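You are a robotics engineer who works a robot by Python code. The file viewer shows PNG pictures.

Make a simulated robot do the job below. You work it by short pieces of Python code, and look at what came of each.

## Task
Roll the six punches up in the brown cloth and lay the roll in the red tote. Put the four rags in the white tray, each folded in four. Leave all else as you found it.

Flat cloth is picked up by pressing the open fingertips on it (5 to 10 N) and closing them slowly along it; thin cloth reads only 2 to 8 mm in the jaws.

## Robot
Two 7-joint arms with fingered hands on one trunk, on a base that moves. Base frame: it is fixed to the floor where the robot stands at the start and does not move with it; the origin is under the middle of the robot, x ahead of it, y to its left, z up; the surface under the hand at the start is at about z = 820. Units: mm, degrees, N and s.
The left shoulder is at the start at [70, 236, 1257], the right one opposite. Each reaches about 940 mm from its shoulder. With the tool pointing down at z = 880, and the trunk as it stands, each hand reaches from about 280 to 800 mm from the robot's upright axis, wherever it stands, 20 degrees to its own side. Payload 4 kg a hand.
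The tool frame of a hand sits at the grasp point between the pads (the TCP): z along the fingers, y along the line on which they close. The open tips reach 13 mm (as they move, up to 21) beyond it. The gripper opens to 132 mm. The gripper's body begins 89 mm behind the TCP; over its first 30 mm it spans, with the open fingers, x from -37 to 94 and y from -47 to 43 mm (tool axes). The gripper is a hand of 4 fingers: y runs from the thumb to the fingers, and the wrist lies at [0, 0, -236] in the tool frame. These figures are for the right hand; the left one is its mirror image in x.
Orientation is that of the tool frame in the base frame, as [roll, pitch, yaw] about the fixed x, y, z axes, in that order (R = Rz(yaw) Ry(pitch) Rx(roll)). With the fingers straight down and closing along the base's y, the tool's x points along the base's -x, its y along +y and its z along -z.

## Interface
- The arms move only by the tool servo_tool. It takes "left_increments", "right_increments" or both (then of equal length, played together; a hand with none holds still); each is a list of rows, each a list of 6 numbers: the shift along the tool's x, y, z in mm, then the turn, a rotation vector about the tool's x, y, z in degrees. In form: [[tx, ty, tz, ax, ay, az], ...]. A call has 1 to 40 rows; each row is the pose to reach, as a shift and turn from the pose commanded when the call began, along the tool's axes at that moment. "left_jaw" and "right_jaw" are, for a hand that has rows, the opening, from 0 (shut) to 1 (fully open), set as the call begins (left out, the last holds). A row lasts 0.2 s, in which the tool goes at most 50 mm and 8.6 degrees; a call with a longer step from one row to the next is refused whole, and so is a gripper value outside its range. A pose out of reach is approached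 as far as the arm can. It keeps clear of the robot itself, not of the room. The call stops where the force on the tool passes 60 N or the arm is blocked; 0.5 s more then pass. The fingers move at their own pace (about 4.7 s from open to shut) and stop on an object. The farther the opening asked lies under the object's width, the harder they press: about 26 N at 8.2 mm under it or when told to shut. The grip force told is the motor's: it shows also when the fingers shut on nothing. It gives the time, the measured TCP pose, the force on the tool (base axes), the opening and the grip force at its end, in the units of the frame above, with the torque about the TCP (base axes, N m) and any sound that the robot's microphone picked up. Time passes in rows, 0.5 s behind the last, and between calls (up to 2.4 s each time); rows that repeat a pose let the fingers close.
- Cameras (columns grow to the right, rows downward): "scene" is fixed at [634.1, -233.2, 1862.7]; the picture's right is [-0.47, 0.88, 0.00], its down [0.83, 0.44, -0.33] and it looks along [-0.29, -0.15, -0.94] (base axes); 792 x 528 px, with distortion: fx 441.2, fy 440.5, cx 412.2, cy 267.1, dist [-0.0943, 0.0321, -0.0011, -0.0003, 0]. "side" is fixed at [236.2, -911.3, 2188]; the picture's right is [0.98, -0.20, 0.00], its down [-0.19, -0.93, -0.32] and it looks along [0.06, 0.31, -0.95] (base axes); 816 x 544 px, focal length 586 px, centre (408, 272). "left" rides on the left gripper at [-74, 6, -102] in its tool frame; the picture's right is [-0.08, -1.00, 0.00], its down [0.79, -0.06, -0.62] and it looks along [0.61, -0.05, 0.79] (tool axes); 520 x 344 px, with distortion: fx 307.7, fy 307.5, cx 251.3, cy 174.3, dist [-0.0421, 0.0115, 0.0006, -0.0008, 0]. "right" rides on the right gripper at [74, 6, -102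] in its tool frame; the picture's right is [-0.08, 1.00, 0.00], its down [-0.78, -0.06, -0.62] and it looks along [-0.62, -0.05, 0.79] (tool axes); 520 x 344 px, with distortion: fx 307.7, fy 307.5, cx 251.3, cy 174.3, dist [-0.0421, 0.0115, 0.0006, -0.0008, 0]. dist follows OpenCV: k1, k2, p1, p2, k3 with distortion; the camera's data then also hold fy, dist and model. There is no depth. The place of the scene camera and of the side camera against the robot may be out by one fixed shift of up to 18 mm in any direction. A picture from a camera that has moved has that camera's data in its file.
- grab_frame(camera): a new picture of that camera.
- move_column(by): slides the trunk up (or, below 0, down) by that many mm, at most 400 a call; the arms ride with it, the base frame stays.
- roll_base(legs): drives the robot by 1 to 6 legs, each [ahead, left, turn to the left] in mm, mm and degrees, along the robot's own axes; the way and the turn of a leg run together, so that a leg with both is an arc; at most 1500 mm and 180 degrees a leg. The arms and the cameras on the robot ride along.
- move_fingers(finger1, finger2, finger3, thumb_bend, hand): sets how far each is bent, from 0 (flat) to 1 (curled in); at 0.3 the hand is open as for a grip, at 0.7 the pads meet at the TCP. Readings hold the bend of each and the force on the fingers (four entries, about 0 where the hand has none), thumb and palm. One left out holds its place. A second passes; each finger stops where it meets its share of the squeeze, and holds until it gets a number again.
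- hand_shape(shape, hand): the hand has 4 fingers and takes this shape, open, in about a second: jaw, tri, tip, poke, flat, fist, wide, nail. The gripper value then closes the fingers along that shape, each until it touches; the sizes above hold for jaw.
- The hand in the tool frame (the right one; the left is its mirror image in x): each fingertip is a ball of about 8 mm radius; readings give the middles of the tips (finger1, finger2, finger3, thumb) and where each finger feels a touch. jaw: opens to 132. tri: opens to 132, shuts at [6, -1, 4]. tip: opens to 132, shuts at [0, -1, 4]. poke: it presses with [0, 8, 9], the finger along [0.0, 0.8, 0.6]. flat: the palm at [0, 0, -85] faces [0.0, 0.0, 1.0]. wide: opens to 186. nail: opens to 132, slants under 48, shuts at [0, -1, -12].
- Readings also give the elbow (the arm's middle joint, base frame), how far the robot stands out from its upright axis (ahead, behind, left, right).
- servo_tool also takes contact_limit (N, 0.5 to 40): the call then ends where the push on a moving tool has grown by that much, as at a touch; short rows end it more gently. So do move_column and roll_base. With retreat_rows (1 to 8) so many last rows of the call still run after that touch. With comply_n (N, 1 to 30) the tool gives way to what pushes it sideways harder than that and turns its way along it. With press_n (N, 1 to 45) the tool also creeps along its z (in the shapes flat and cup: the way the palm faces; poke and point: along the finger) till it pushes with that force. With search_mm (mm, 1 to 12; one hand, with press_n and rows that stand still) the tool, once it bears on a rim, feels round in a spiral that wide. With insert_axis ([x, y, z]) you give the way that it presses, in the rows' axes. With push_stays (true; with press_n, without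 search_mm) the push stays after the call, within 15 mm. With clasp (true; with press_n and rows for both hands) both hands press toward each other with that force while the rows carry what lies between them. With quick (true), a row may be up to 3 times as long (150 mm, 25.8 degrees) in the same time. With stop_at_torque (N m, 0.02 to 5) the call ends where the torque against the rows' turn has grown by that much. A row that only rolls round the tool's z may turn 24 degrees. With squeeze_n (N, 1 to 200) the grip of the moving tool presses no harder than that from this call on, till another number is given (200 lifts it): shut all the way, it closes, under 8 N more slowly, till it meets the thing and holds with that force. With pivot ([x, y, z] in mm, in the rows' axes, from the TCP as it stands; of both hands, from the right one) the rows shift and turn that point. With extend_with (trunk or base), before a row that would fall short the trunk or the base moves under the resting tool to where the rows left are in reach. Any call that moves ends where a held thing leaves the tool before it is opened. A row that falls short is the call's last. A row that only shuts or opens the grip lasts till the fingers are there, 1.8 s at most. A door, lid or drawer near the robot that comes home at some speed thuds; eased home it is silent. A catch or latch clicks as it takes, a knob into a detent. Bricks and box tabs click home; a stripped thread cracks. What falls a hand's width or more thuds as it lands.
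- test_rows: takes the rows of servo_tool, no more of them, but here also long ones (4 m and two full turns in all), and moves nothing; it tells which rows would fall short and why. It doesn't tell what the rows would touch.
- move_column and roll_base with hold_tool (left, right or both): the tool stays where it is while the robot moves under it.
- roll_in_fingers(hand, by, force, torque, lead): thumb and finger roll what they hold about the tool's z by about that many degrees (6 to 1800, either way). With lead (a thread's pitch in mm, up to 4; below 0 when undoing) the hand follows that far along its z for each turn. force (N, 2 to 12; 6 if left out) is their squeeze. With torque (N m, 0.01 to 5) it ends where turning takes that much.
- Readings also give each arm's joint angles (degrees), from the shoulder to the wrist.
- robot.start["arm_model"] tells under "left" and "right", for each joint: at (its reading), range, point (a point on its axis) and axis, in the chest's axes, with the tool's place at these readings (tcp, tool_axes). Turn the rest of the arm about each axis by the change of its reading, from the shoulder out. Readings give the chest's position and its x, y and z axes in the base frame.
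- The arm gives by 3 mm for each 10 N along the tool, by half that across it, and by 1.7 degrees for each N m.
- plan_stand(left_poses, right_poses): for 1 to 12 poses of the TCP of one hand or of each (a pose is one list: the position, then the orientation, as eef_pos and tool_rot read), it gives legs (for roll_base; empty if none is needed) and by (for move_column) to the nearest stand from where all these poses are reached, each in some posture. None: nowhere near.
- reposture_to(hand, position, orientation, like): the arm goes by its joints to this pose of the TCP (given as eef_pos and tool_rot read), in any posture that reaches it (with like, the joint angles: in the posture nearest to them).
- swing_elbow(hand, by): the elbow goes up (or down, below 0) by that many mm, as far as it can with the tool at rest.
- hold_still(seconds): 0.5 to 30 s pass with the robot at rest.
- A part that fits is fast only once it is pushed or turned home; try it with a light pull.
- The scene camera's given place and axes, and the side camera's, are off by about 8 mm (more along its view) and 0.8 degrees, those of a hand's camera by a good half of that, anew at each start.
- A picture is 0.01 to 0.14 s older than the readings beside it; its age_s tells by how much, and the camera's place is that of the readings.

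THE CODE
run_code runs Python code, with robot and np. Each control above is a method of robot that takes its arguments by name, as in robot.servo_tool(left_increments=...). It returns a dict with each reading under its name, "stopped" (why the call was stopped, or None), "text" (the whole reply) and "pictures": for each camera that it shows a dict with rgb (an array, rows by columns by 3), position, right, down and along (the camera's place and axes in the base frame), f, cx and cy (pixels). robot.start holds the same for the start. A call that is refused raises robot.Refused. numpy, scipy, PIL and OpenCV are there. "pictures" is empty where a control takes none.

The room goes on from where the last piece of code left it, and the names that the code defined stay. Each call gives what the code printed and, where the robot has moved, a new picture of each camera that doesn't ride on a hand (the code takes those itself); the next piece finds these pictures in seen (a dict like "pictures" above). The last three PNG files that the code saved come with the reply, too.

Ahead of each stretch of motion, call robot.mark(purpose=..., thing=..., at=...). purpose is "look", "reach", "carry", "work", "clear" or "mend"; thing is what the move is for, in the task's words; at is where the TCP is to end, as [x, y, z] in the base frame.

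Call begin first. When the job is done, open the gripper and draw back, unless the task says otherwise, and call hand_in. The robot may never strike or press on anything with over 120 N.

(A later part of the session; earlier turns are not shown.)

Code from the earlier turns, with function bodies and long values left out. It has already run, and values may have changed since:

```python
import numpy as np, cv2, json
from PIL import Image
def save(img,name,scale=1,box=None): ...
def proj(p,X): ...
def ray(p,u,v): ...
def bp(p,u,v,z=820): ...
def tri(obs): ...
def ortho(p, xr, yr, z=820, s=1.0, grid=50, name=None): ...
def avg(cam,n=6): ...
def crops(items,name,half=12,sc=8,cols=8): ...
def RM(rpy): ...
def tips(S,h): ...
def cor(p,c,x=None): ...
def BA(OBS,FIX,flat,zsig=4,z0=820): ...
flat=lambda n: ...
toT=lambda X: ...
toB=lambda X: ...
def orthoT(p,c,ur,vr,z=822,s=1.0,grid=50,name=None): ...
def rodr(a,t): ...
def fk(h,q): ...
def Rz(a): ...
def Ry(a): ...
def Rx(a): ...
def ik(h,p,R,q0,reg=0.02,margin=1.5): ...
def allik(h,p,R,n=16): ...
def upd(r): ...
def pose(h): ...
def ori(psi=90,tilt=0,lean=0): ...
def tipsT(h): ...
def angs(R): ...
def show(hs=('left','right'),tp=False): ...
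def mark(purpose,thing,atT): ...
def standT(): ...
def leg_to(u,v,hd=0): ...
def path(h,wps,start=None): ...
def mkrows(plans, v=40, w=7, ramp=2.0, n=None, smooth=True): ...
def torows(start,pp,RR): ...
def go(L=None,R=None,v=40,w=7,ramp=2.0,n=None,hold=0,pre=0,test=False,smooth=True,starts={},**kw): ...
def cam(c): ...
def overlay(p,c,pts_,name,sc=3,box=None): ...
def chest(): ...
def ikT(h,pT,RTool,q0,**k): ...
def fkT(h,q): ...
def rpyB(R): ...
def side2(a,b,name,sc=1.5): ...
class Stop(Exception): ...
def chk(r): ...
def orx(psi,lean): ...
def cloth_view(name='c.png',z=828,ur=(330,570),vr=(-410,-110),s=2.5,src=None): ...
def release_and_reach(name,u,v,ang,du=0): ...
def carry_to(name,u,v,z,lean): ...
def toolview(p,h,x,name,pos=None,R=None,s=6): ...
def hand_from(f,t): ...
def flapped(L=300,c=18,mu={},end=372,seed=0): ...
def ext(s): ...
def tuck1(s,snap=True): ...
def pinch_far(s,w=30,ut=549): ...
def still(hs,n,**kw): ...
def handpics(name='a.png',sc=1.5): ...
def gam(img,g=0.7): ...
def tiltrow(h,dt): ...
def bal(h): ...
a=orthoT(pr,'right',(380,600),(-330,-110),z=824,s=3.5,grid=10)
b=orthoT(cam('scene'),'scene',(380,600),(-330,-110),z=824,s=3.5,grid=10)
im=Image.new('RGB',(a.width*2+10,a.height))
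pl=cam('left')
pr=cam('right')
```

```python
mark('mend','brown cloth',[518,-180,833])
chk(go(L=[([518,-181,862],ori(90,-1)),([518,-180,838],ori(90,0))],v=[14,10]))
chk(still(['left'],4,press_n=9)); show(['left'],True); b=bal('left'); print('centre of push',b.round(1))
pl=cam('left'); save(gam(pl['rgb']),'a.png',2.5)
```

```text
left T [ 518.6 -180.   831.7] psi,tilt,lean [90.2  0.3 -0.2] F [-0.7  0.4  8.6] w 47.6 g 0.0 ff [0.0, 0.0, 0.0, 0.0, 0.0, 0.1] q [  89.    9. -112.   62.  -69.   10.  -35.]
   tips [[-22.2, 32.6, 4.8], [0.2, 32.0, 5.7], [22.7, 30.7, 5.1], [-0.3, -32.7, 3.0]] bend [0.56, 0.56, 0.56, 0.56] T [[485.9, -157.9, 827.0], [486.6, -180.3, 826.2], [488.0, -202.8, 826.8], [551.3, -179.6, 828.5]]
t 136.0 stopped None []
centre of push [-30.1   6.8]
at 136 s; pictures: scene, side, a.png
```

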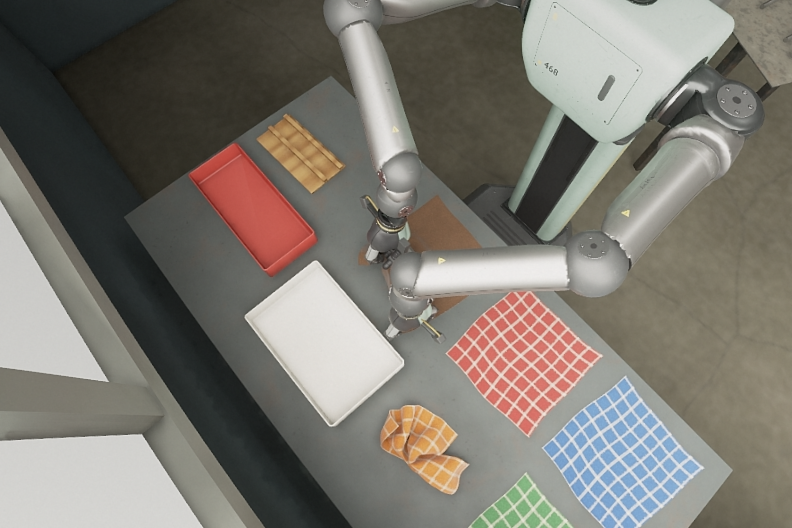

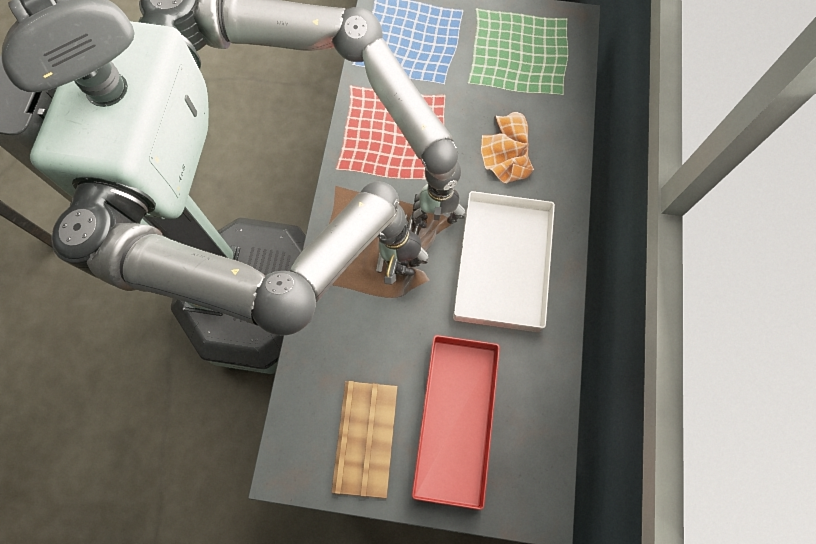

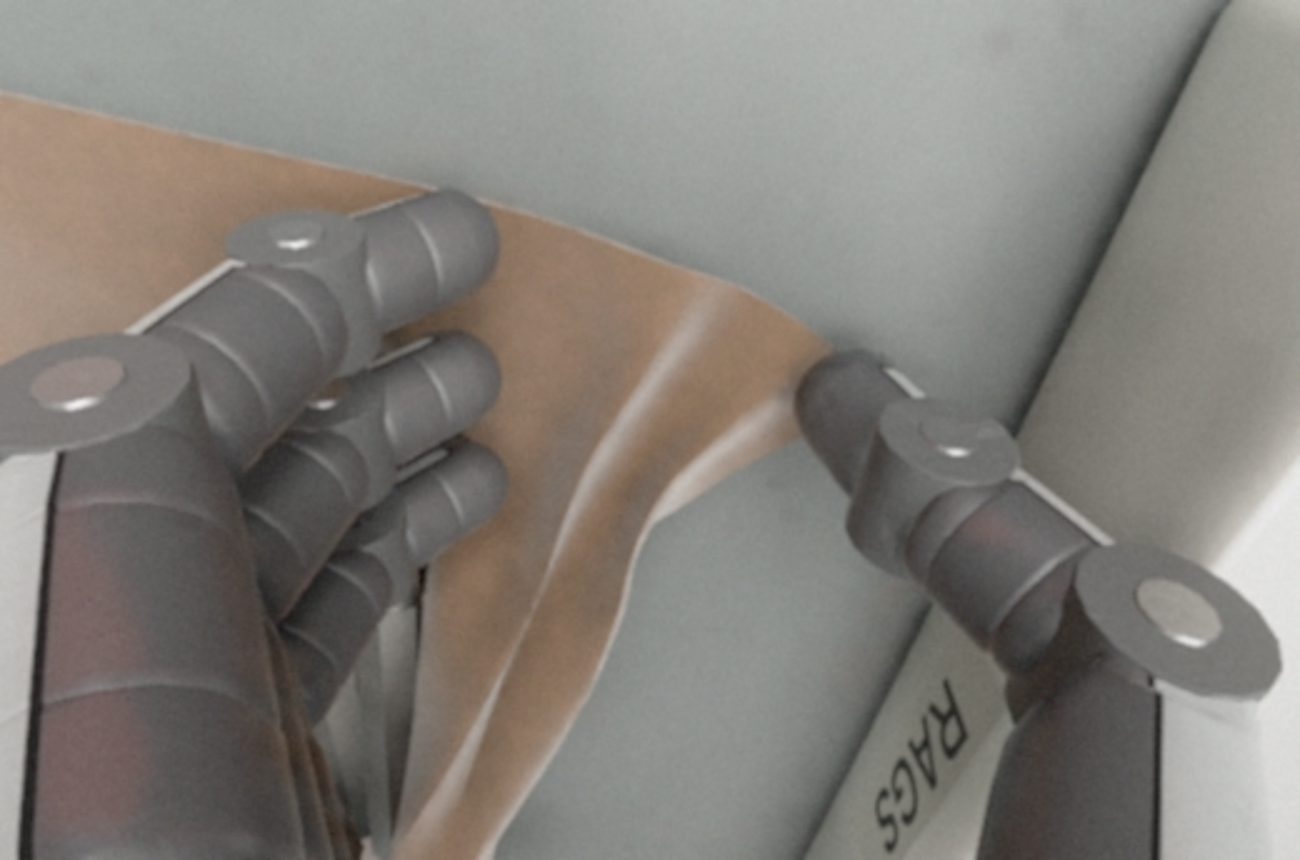

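```python
for k in range(2):
    rv=list(tiltrow('left',1.3 if k==0 else 1.0))
    chk(upd(robot.servo_tool(left_increments=[[0,0,0]+rv]*2,press_n=9))); show(['left'],True); b=bal('left'); print('centre of push',b.round(1))
    if b[0]>-16: break
```

```text
left T [ 519.1 -180.   831.4] psi,tilt,lean [90.2  1.  -0. ] F [-0.3 -0.2  8.4] w 47.9 g 0.0 ff [0.0, 0.1, 0.0, 0.0, 0.0, 0.1] q [  89.    8. -113.   60.  -70.   11.  -36.]
   tips [[-22.2, 32.6, 4.8], [0.2, 32.0, 5.7], [22.8, 32.2, 4.8], [-0.3, -32.7, 3.0]] bend [0.56, 0.56, 0.56, 0.55] T [[486.3, -157.9, 827.2], [487.0, -180.3, 826.3], [486.9, -202.9, 827.2], [551.7, -179.6, 827.8]]
t 136.7 stopped None []
centre of push [-3.   6.7]
at 137 s; pictures: scene, side
```

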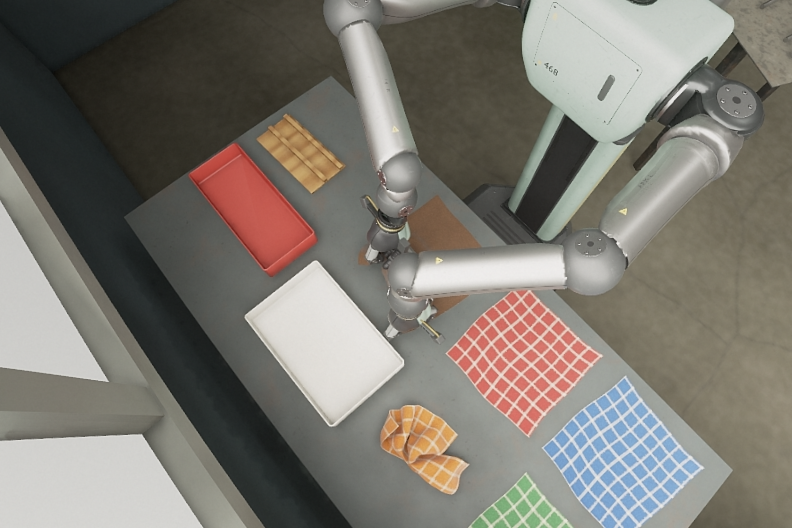

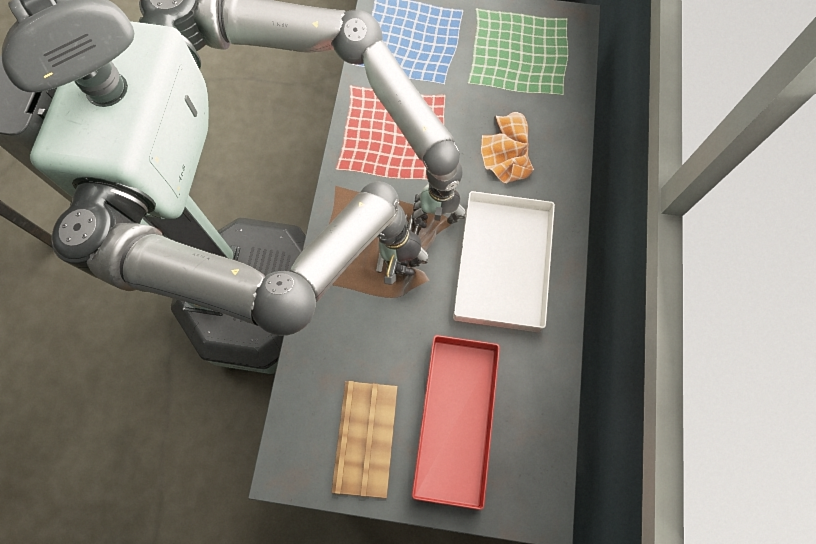

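```python
rows=[[0,2.6*(i+1),0,0,0,0] for i in range(4)]
chk(upd(robot.servo_tool(left_increments=rows,left_jaw=0.18,press_n=9,squeeze_n=9))); show(['left'],True); print('centre of push',bal('left').round(1))
p1=cam('left')
rows=[[0,2.4*min(i+1,4),0,0,0,0] for i in range(6)]
chk(upd(robot.servo_tool(left_increments=rows,left_jaw=0.0,press_n=9))); show(['left'],True); print('centre of push',bal('left').round(1))
p2=cam('left')
save(gam(np.concatenate([x['rgb'][0:300,120:400] for x in (p1,p2)],1)),'a.png',3)
```

```text
left T [ 507.8 -179.9  830.1] psi,tilt,lean [90.2  1.  -0.2] F [-1.  -0.2  6.3] w 25.8 g 8.7 ff [0.0, 0.0, 0.0, 0.0, 0.0, 0.1] q [  88.   10. -112.   64.  -70.    9.  -34.]
   tips [[-22.6, 19.1, 5.1], [-0.6, 19.2, 4.5], [22.6, 17.7, 3.8], [0.3, -16.6, 1.5]] bend [0.64, 0.64, 0.65, 0.64] T [[488.5, -157.4, 825.3], [488.5, -179.4, 825.9], [490.1, -202.6, 826.7], [524.3, -180.2, 828.3]]
t 138.0 stopped None []
centre of push [-20.2   6. ]
left T [ 499.3 -180.   829.8] psi,tilt,lean [90.2  0.9 -0.2] F [ 0.6 -0.1 11.2] w 9.5 g 9.2 ff [0.1, 0.1, 0.1, 0.0, 0.0, 0.1] q [  88.   11. -111.   67.  -70.    8.  -32.]
   tips [[-23.3, 8.8, 2.3], [0.1, 10.3, 3.4], [23.3, 8.4, 3.3], [-0.3, -7.2, 1.3]] bend [0.7, 0.7, 0.7, 0.68] T [[490.4, -156.8, 827.6], [488.9, -180.2, 826.6], [490.9, -203.4, 826.7], [506.5, -179.7, 828.4]]
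t 140.1 stopped None []
centre of push [-7.2  2.5]
at 140 s; pictures: scene, side, a.png
```

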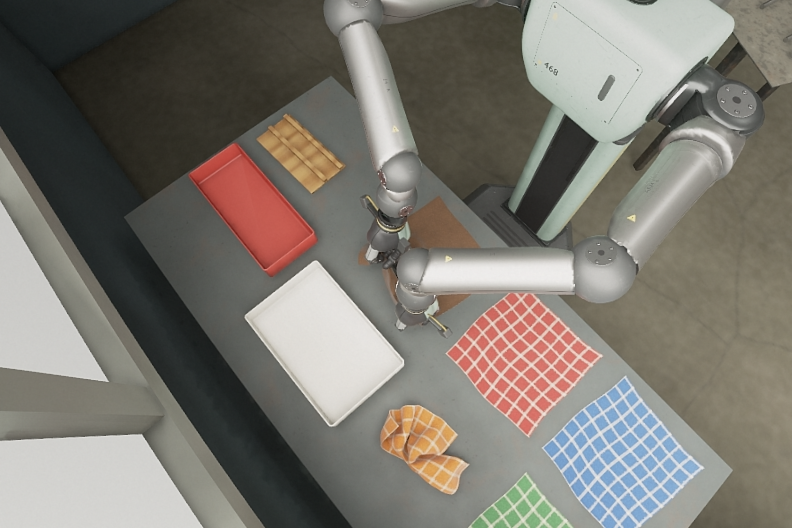

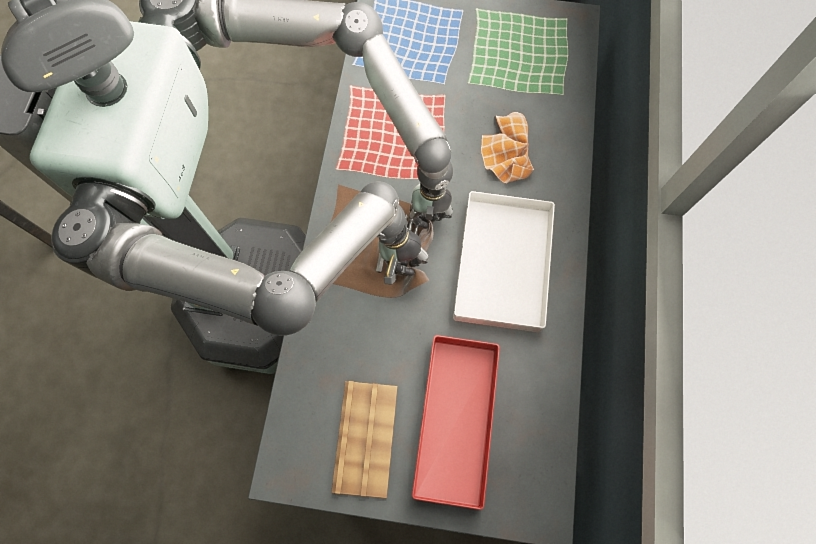

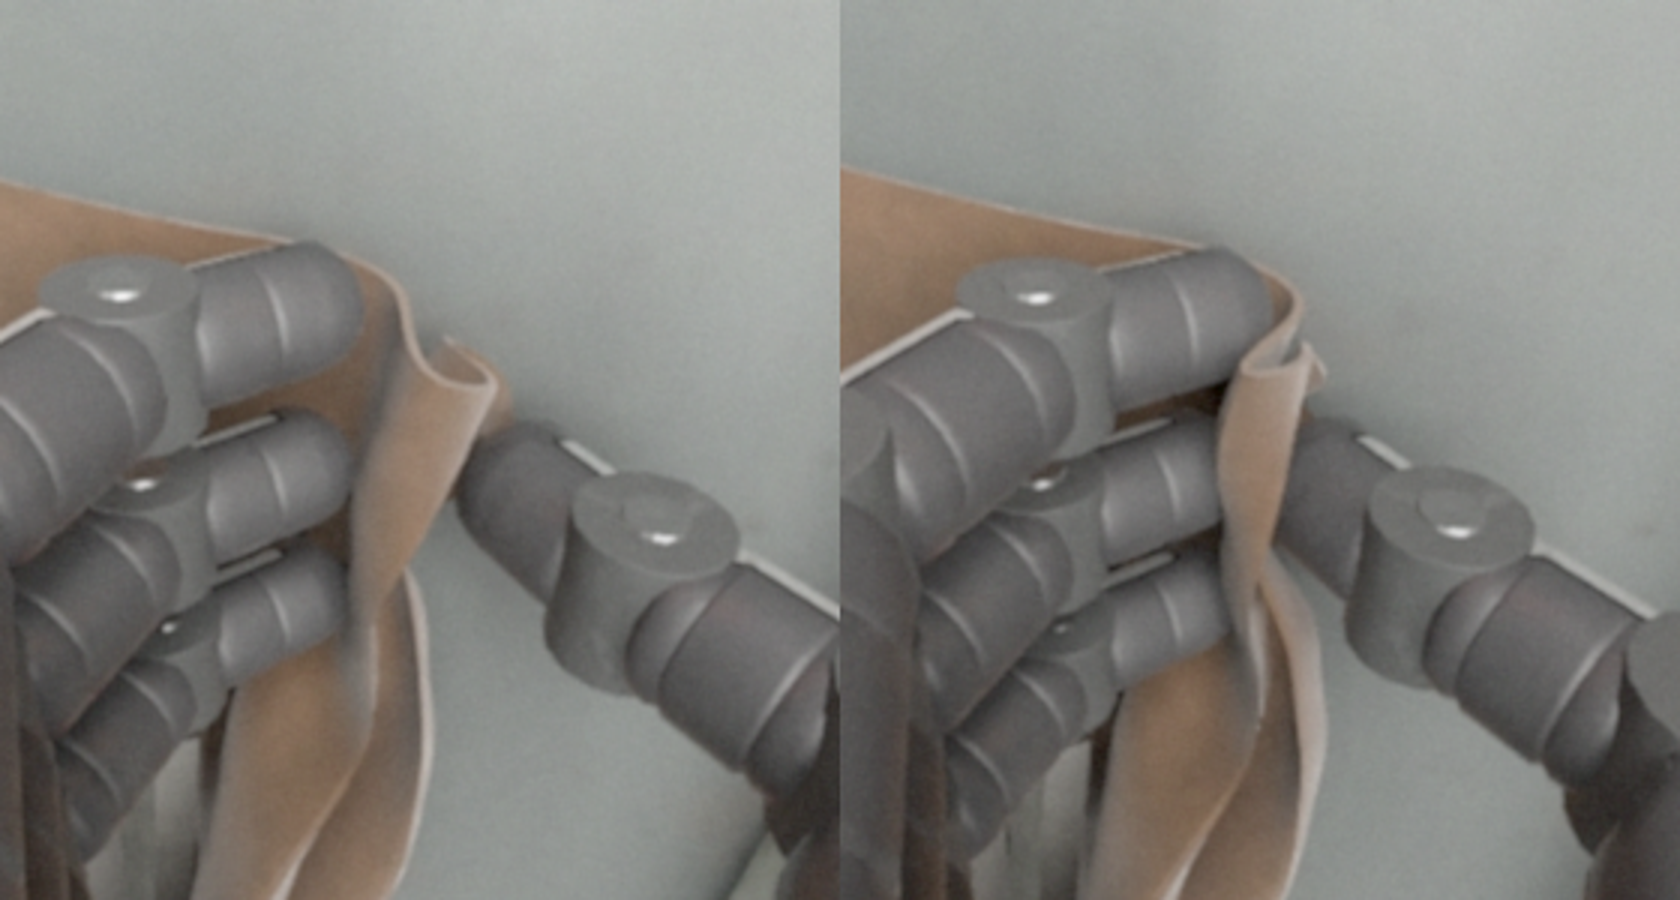

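```python
mark('work','brown cloth',[425,-240,865])
chk(go(L=[([497,-178,838],ori(90,0)),([484,-169,853],ori(90,-8)),([460,-162,860],ori(90,-18)),([440,-160,857],ori(90,-25))],
       R=[([469,-321,888],ori(90,-13)),([455,-321,888],ori(90,-18)),([432,-321,882],ori(90,-25)),([408,-321,870],ori(90,-30))],v=[5,8,9,9],ramp=1.5,squeeze_n=14)); show(tp=True)
pl=cam('left'); pr=cam('right')
save(gam(pl['rgb']),'a.png',2.5); save(gam(pr['rgb']),'b.png',2.5); cloth_view(ur=(300,570),z=835)
```

```text
left T [ 438.7 -160.6  852.7] psi,tilt,lean [ 89.7 -25.1  -0.1] F [-0.1 -3.5  0.1] w 0.3 g 14.2 ff [0.0, 0.1, 0.0, 0.0, 0.1, 0.0] q [  91.   26. -113.  110.  -65.  -32.   -8.]
   tips [[-23.1, 0.8, 1.9], [-0.2, 11.8, 5.7], [23.1, 3.7, 3.7], [0.0, -5.9, 0.9]] bend [0.73, 0.68, 0.72, 0.72] T [[438.9, -137.5, 850.6], [430.5, -160.3, 842.5], [436.8, -183.7, 847.8], [444.5, -160.6, 854.4]]
right T [ 408.  -319.8  869.6] psi,tilt,lean [ 90.1 -30.    0.4] F [ 1.4  2.6 -1.3] w 0.0 g 13.9 ff [0.1, 0.0, 0.0, 0.0, 0.0, 0.0] q [  98.   15. -120.  117.  -66.  -35.    9.]
   tips [[22.8, -5.2, 0.8], [0.1, 10.6, 7.0], [-22.7, -6.4, 1.8], [-0.1, -4.6, 1.7]] bend [0.76, 0.67, 0.76, 0.71] T [[412.9, -342.6, 871.4], [402.3, -319.9, 858.2], [414.4, -297.1, 871.4], [412.8, -319.7, 870.4]]
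t 142.9 stopped None []
at 143 s; pictures: scene, side, a.png, b.png, c.png
```

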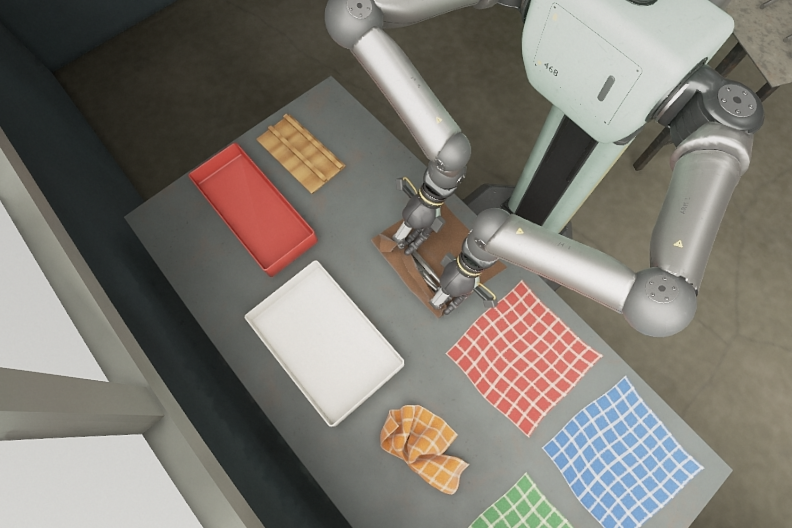

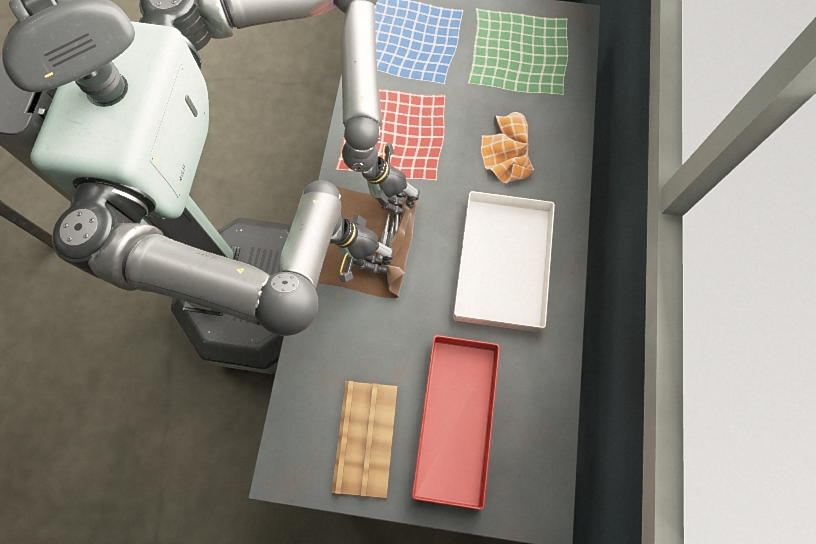

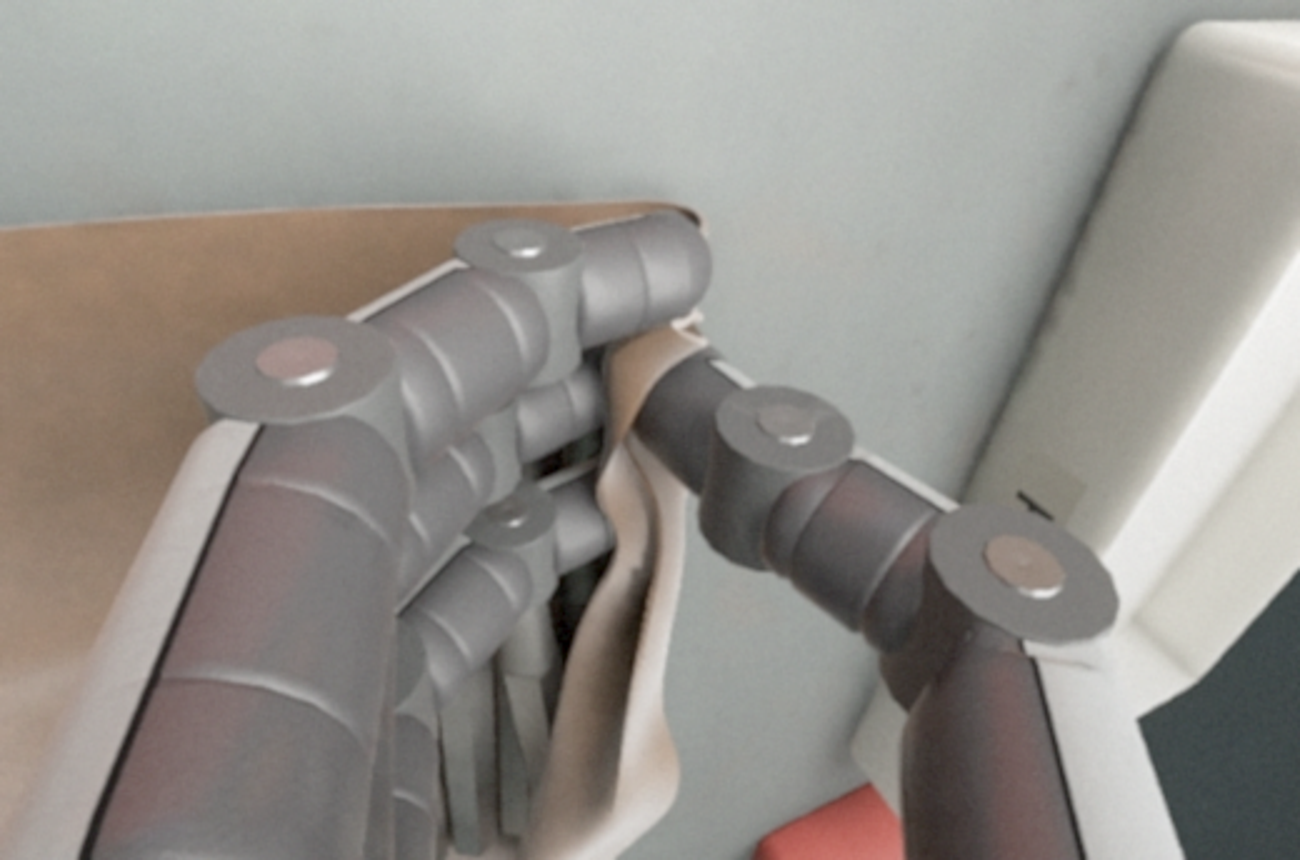

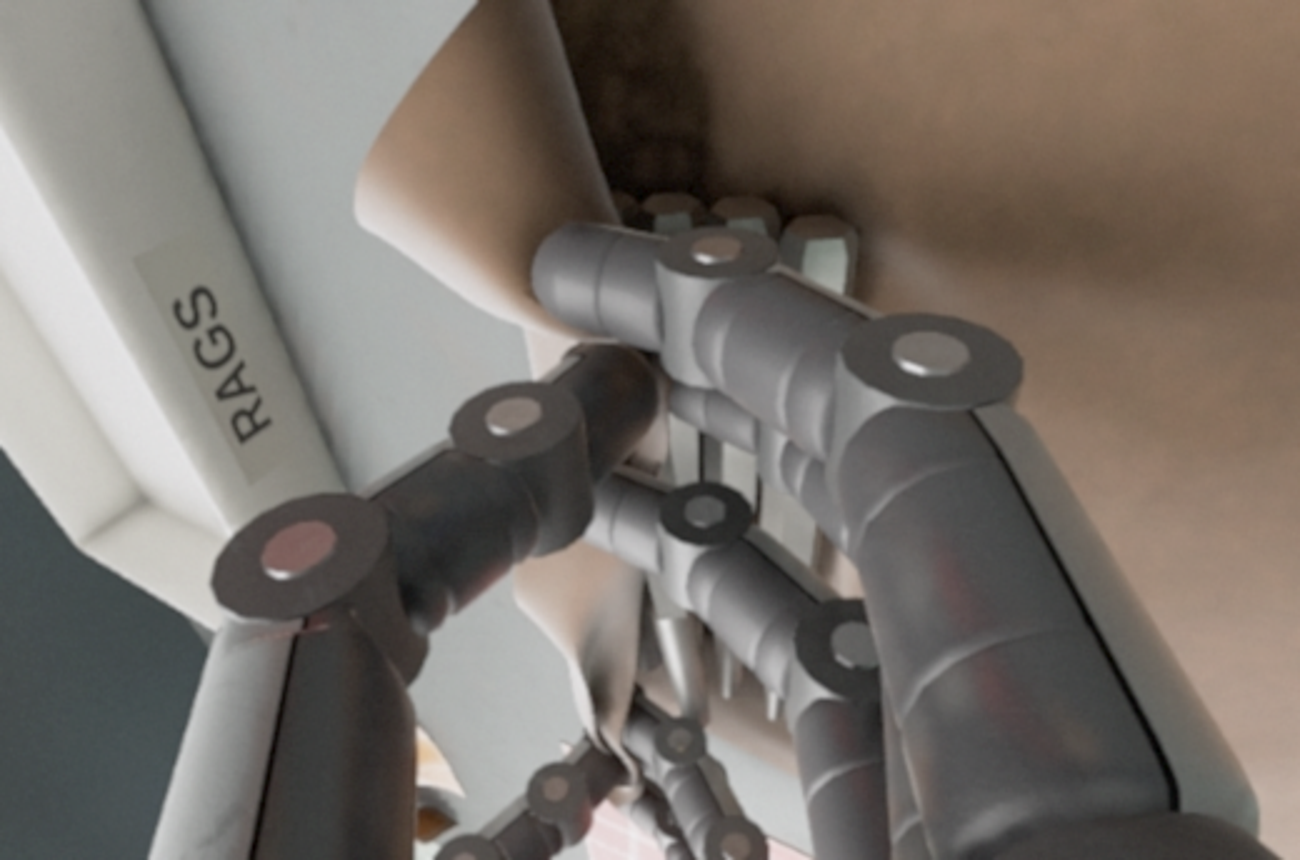

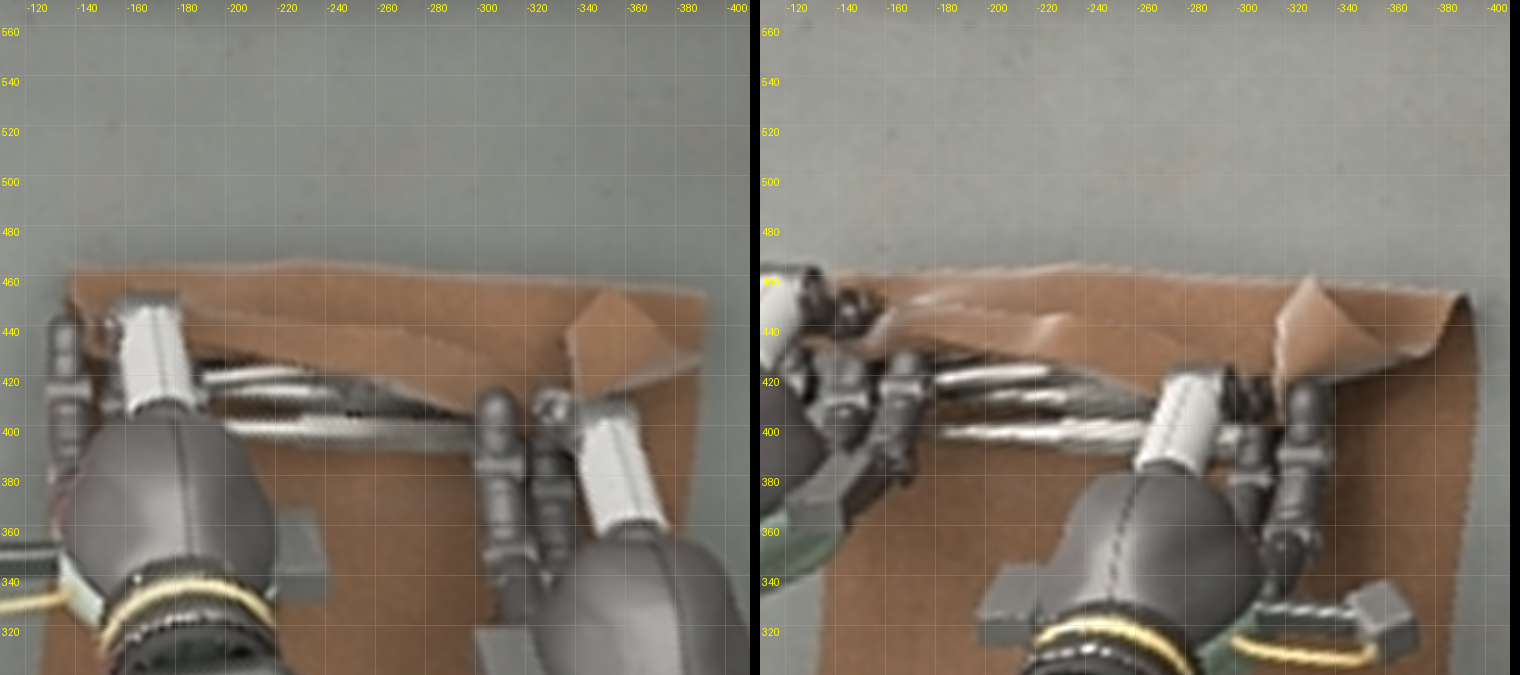

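```python
mark('work','brown cloth',[388,-242,856])
chk(go(L=[([420,-162,857],ori(90,-28)),([402,-162.5,855],ori(90,-30))],R=[([390,-320,866],ori(90,-31)),([373,-320,858],ori(90,-32))],v=7,ramp=1.5)); show(tp=True)
pl=cam('left'); pr=cam('right')
save(gam(pl['rgb']),'a.png',2.5); save(gam(pr['rgb']),'b.png',2.5); cloth_view(ur=(250,520),z=835)
```

```text
left T [ 402.5 -161.9  855. ] psi,tilt,lean [ 90.1 -29.5   0.2] F [-0.1 -2.5  0.5] w 0.3 g 14.3 ff [0.0, 0.0, 0.7, 0.1, 0.0, 0.0] q [  90.   25. -114.  119.  -70.  -41.    3.]
   tips [[-23.1, 0.8, 1.9], [-0.2, 11.8, 5.7], [23.1, 3.7, 3.7], [0.0, -5.9, 0.9]] bend [0.73, 0.68, 0.72, 0.72] T [[402.7, -138.8, 853.0], [395.1, -161.7, 844.2], [401.2, -185.0, 849.9], [408.1, -161.9, 857.1]]
right T [ 373.6 -321.   858.1] psi,tilt,lean [ 90.1 -31.7  -0.1] F [ 1.1  2.1 -0.7] w 0.0 g 13.9 ff [0.0, 0.1, 0.1, 0.0, 0.0, 0.1] q [  96.   12. -122.  121.  -71.  -41.   19.]
   tips [[22.8, -5.2, 0.8], [0.1, 10.6, 7.0], [-22.7, -6.4, 1.8], [-0.1, -4.6, 1.7]] bend [0.76, 0.68, 0.76, 0.71] T [[378.5, -343.8, 860.2], [368.3, -321.2, 846.6], [380.0, -298.3, 859.9], [378.4, -320.9, 859.1]]
t 144.9 stopped None []
at 145 s; pictures: scene, side, a.png, b.png, c.png
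```

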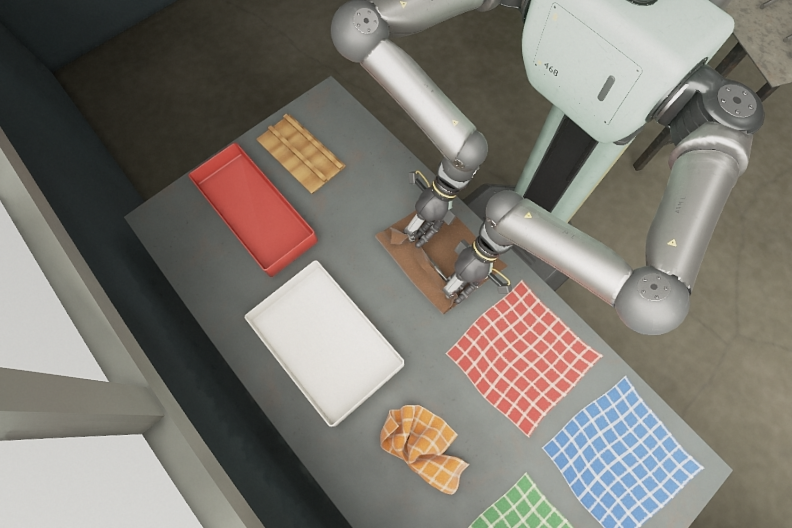

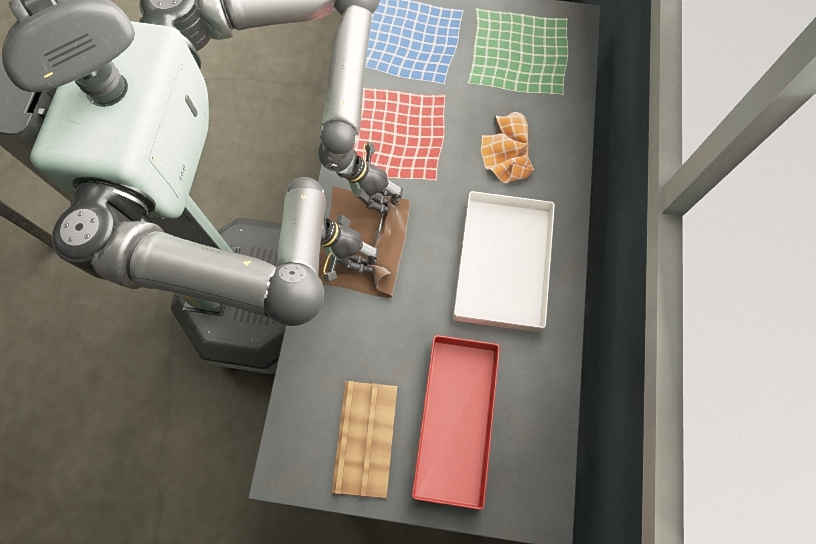

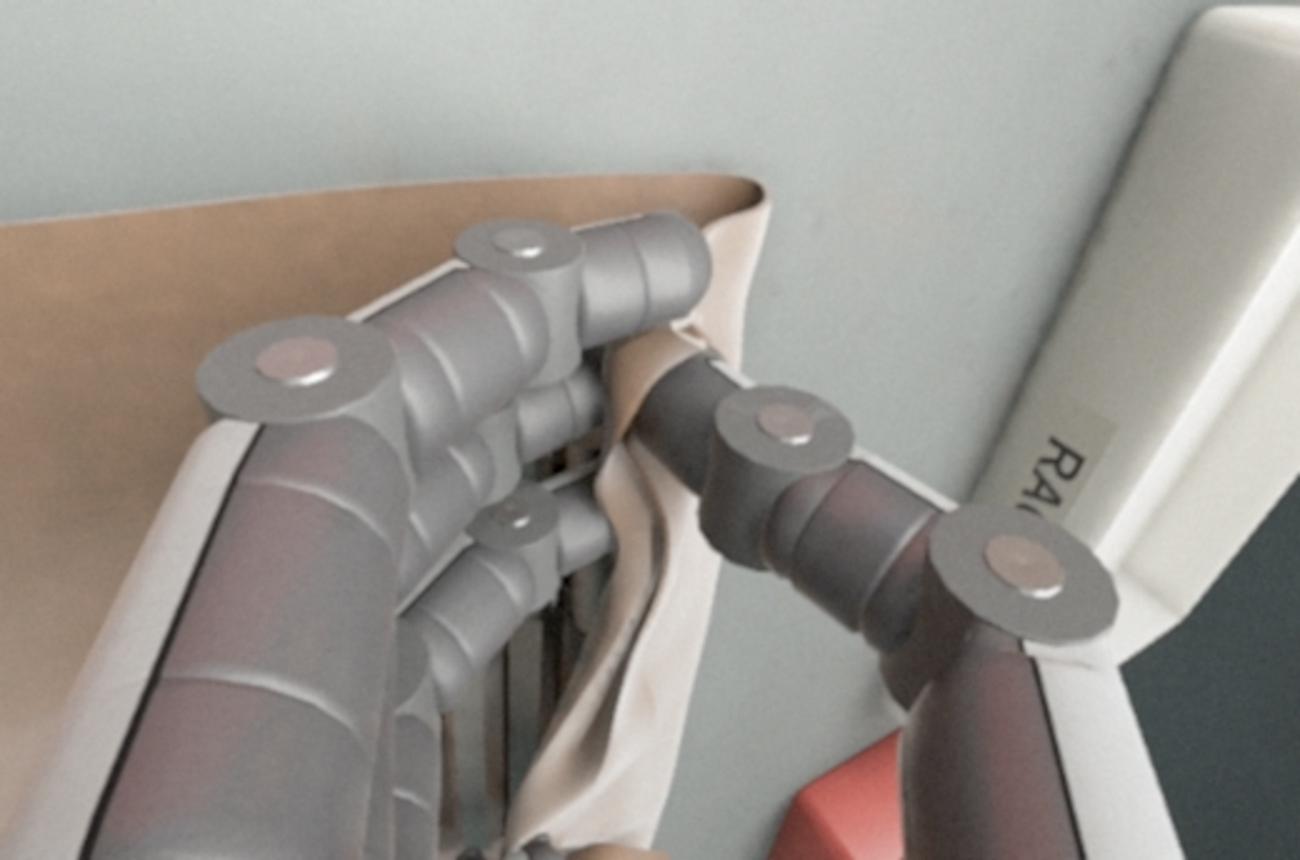

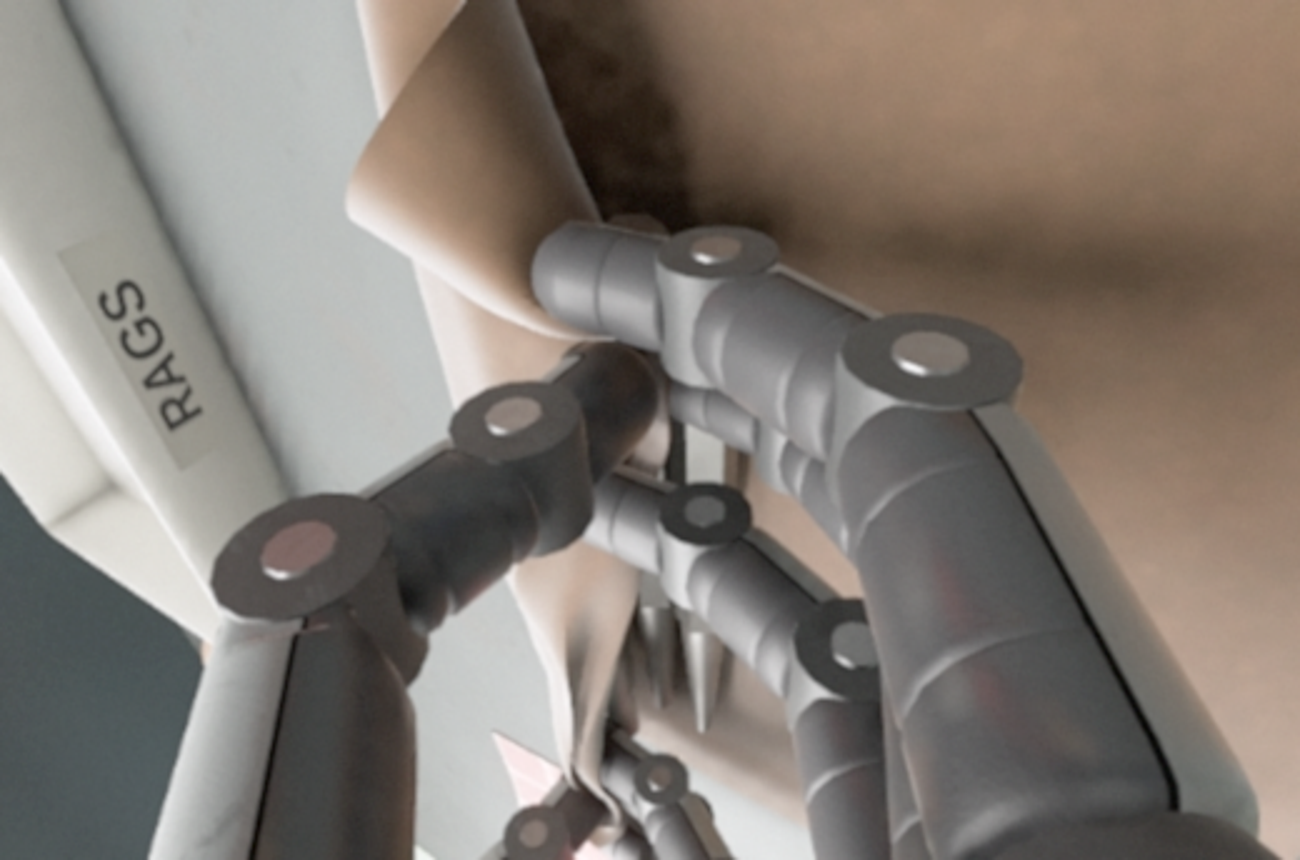

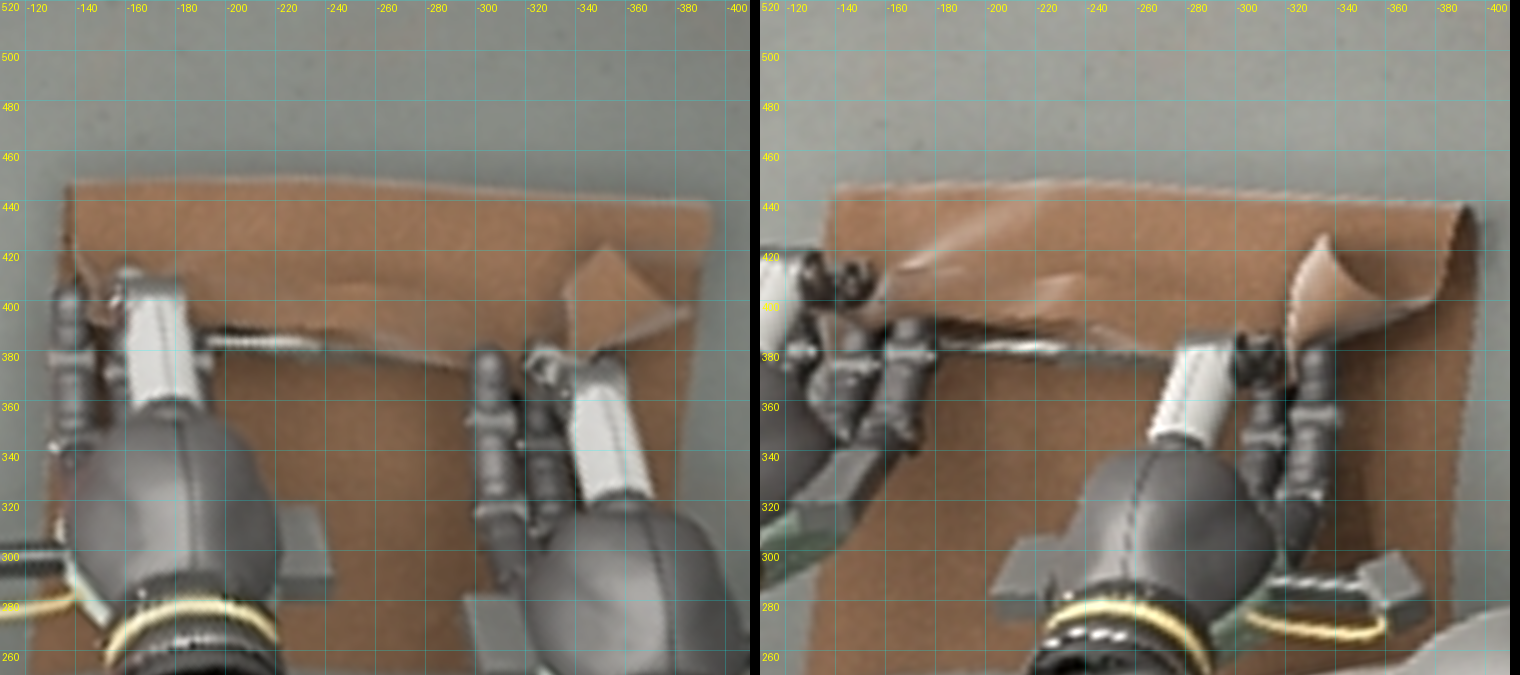

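```python
mark('clear','brown cloth',[375,-242,860])
chk(go(L=[([388,-162,858],ori(90,-24))],R=[([363,-321,858],ori(90,-24))],n=5,ramp=1.5,hold=1,left_jaw=0.25,right_jaw=0.25)); show(tp=True)
pl=cam('left'); pr=cam('right')
save(gam(pl['rgb']),'a.png',2.5); save(gam(pr['rgb']),'b.png',2.5); cloth_view(ur=(250,520),z=835)
```

```text
left T [ 387.4 -161.7  857.9] psi,tilt,lean [ 90.1 -24.3  -0.1] F [0.2 0.1 0.2] w 34.7 g 0.1 ff [0.1, 0.1, 0.0, 0.0, 0.1, 0.1] q [  91.   25. -113.  119.  -70.  -34.    3.]
   tips [[-23.5, 24.7, 5.2], [0.5, 23.4, 5.2], [22.8, 25.1, 5.2], [-0.5, -25.5, 3.1]] bend [0.6, 0.6, 0.6, 0.6] T [[367.0, -138.3, 843.0], [368.2, -162.3, 843.5], [366.7, -184.6, 842.9], [411.9, -161.2, 865.6]]
right T [ 362.6 -321.2  858.1] psi,tilt,lean [ 89.8 -24.3   0. ] F [-0.2 -0.4 -0.7] w 32.6 g 0.0 ff [0.0, 0.0, 0.0, 0.1, 0.0, 0.0] q [  96.   15. -119.  121.  -69.  -32.   14.]
   tips [[23.1, 24.6, 5.5], [0.4, 25.3, 5.3], [-23.1, 25.3, 4.6], [0.7, -26.0, 3.6]] bend [0.6, 0.6, 0.6, 0.6] T [[342.4, -344.2, 842.9], [341.7, -321.5, 842.9], [341.5, -298.0, 843.5], [387.8, -322.0, 865.5]]
t 146.4 stopped None []
at 146 s; pictures: scene, side, a.png, b.png, c.png
```

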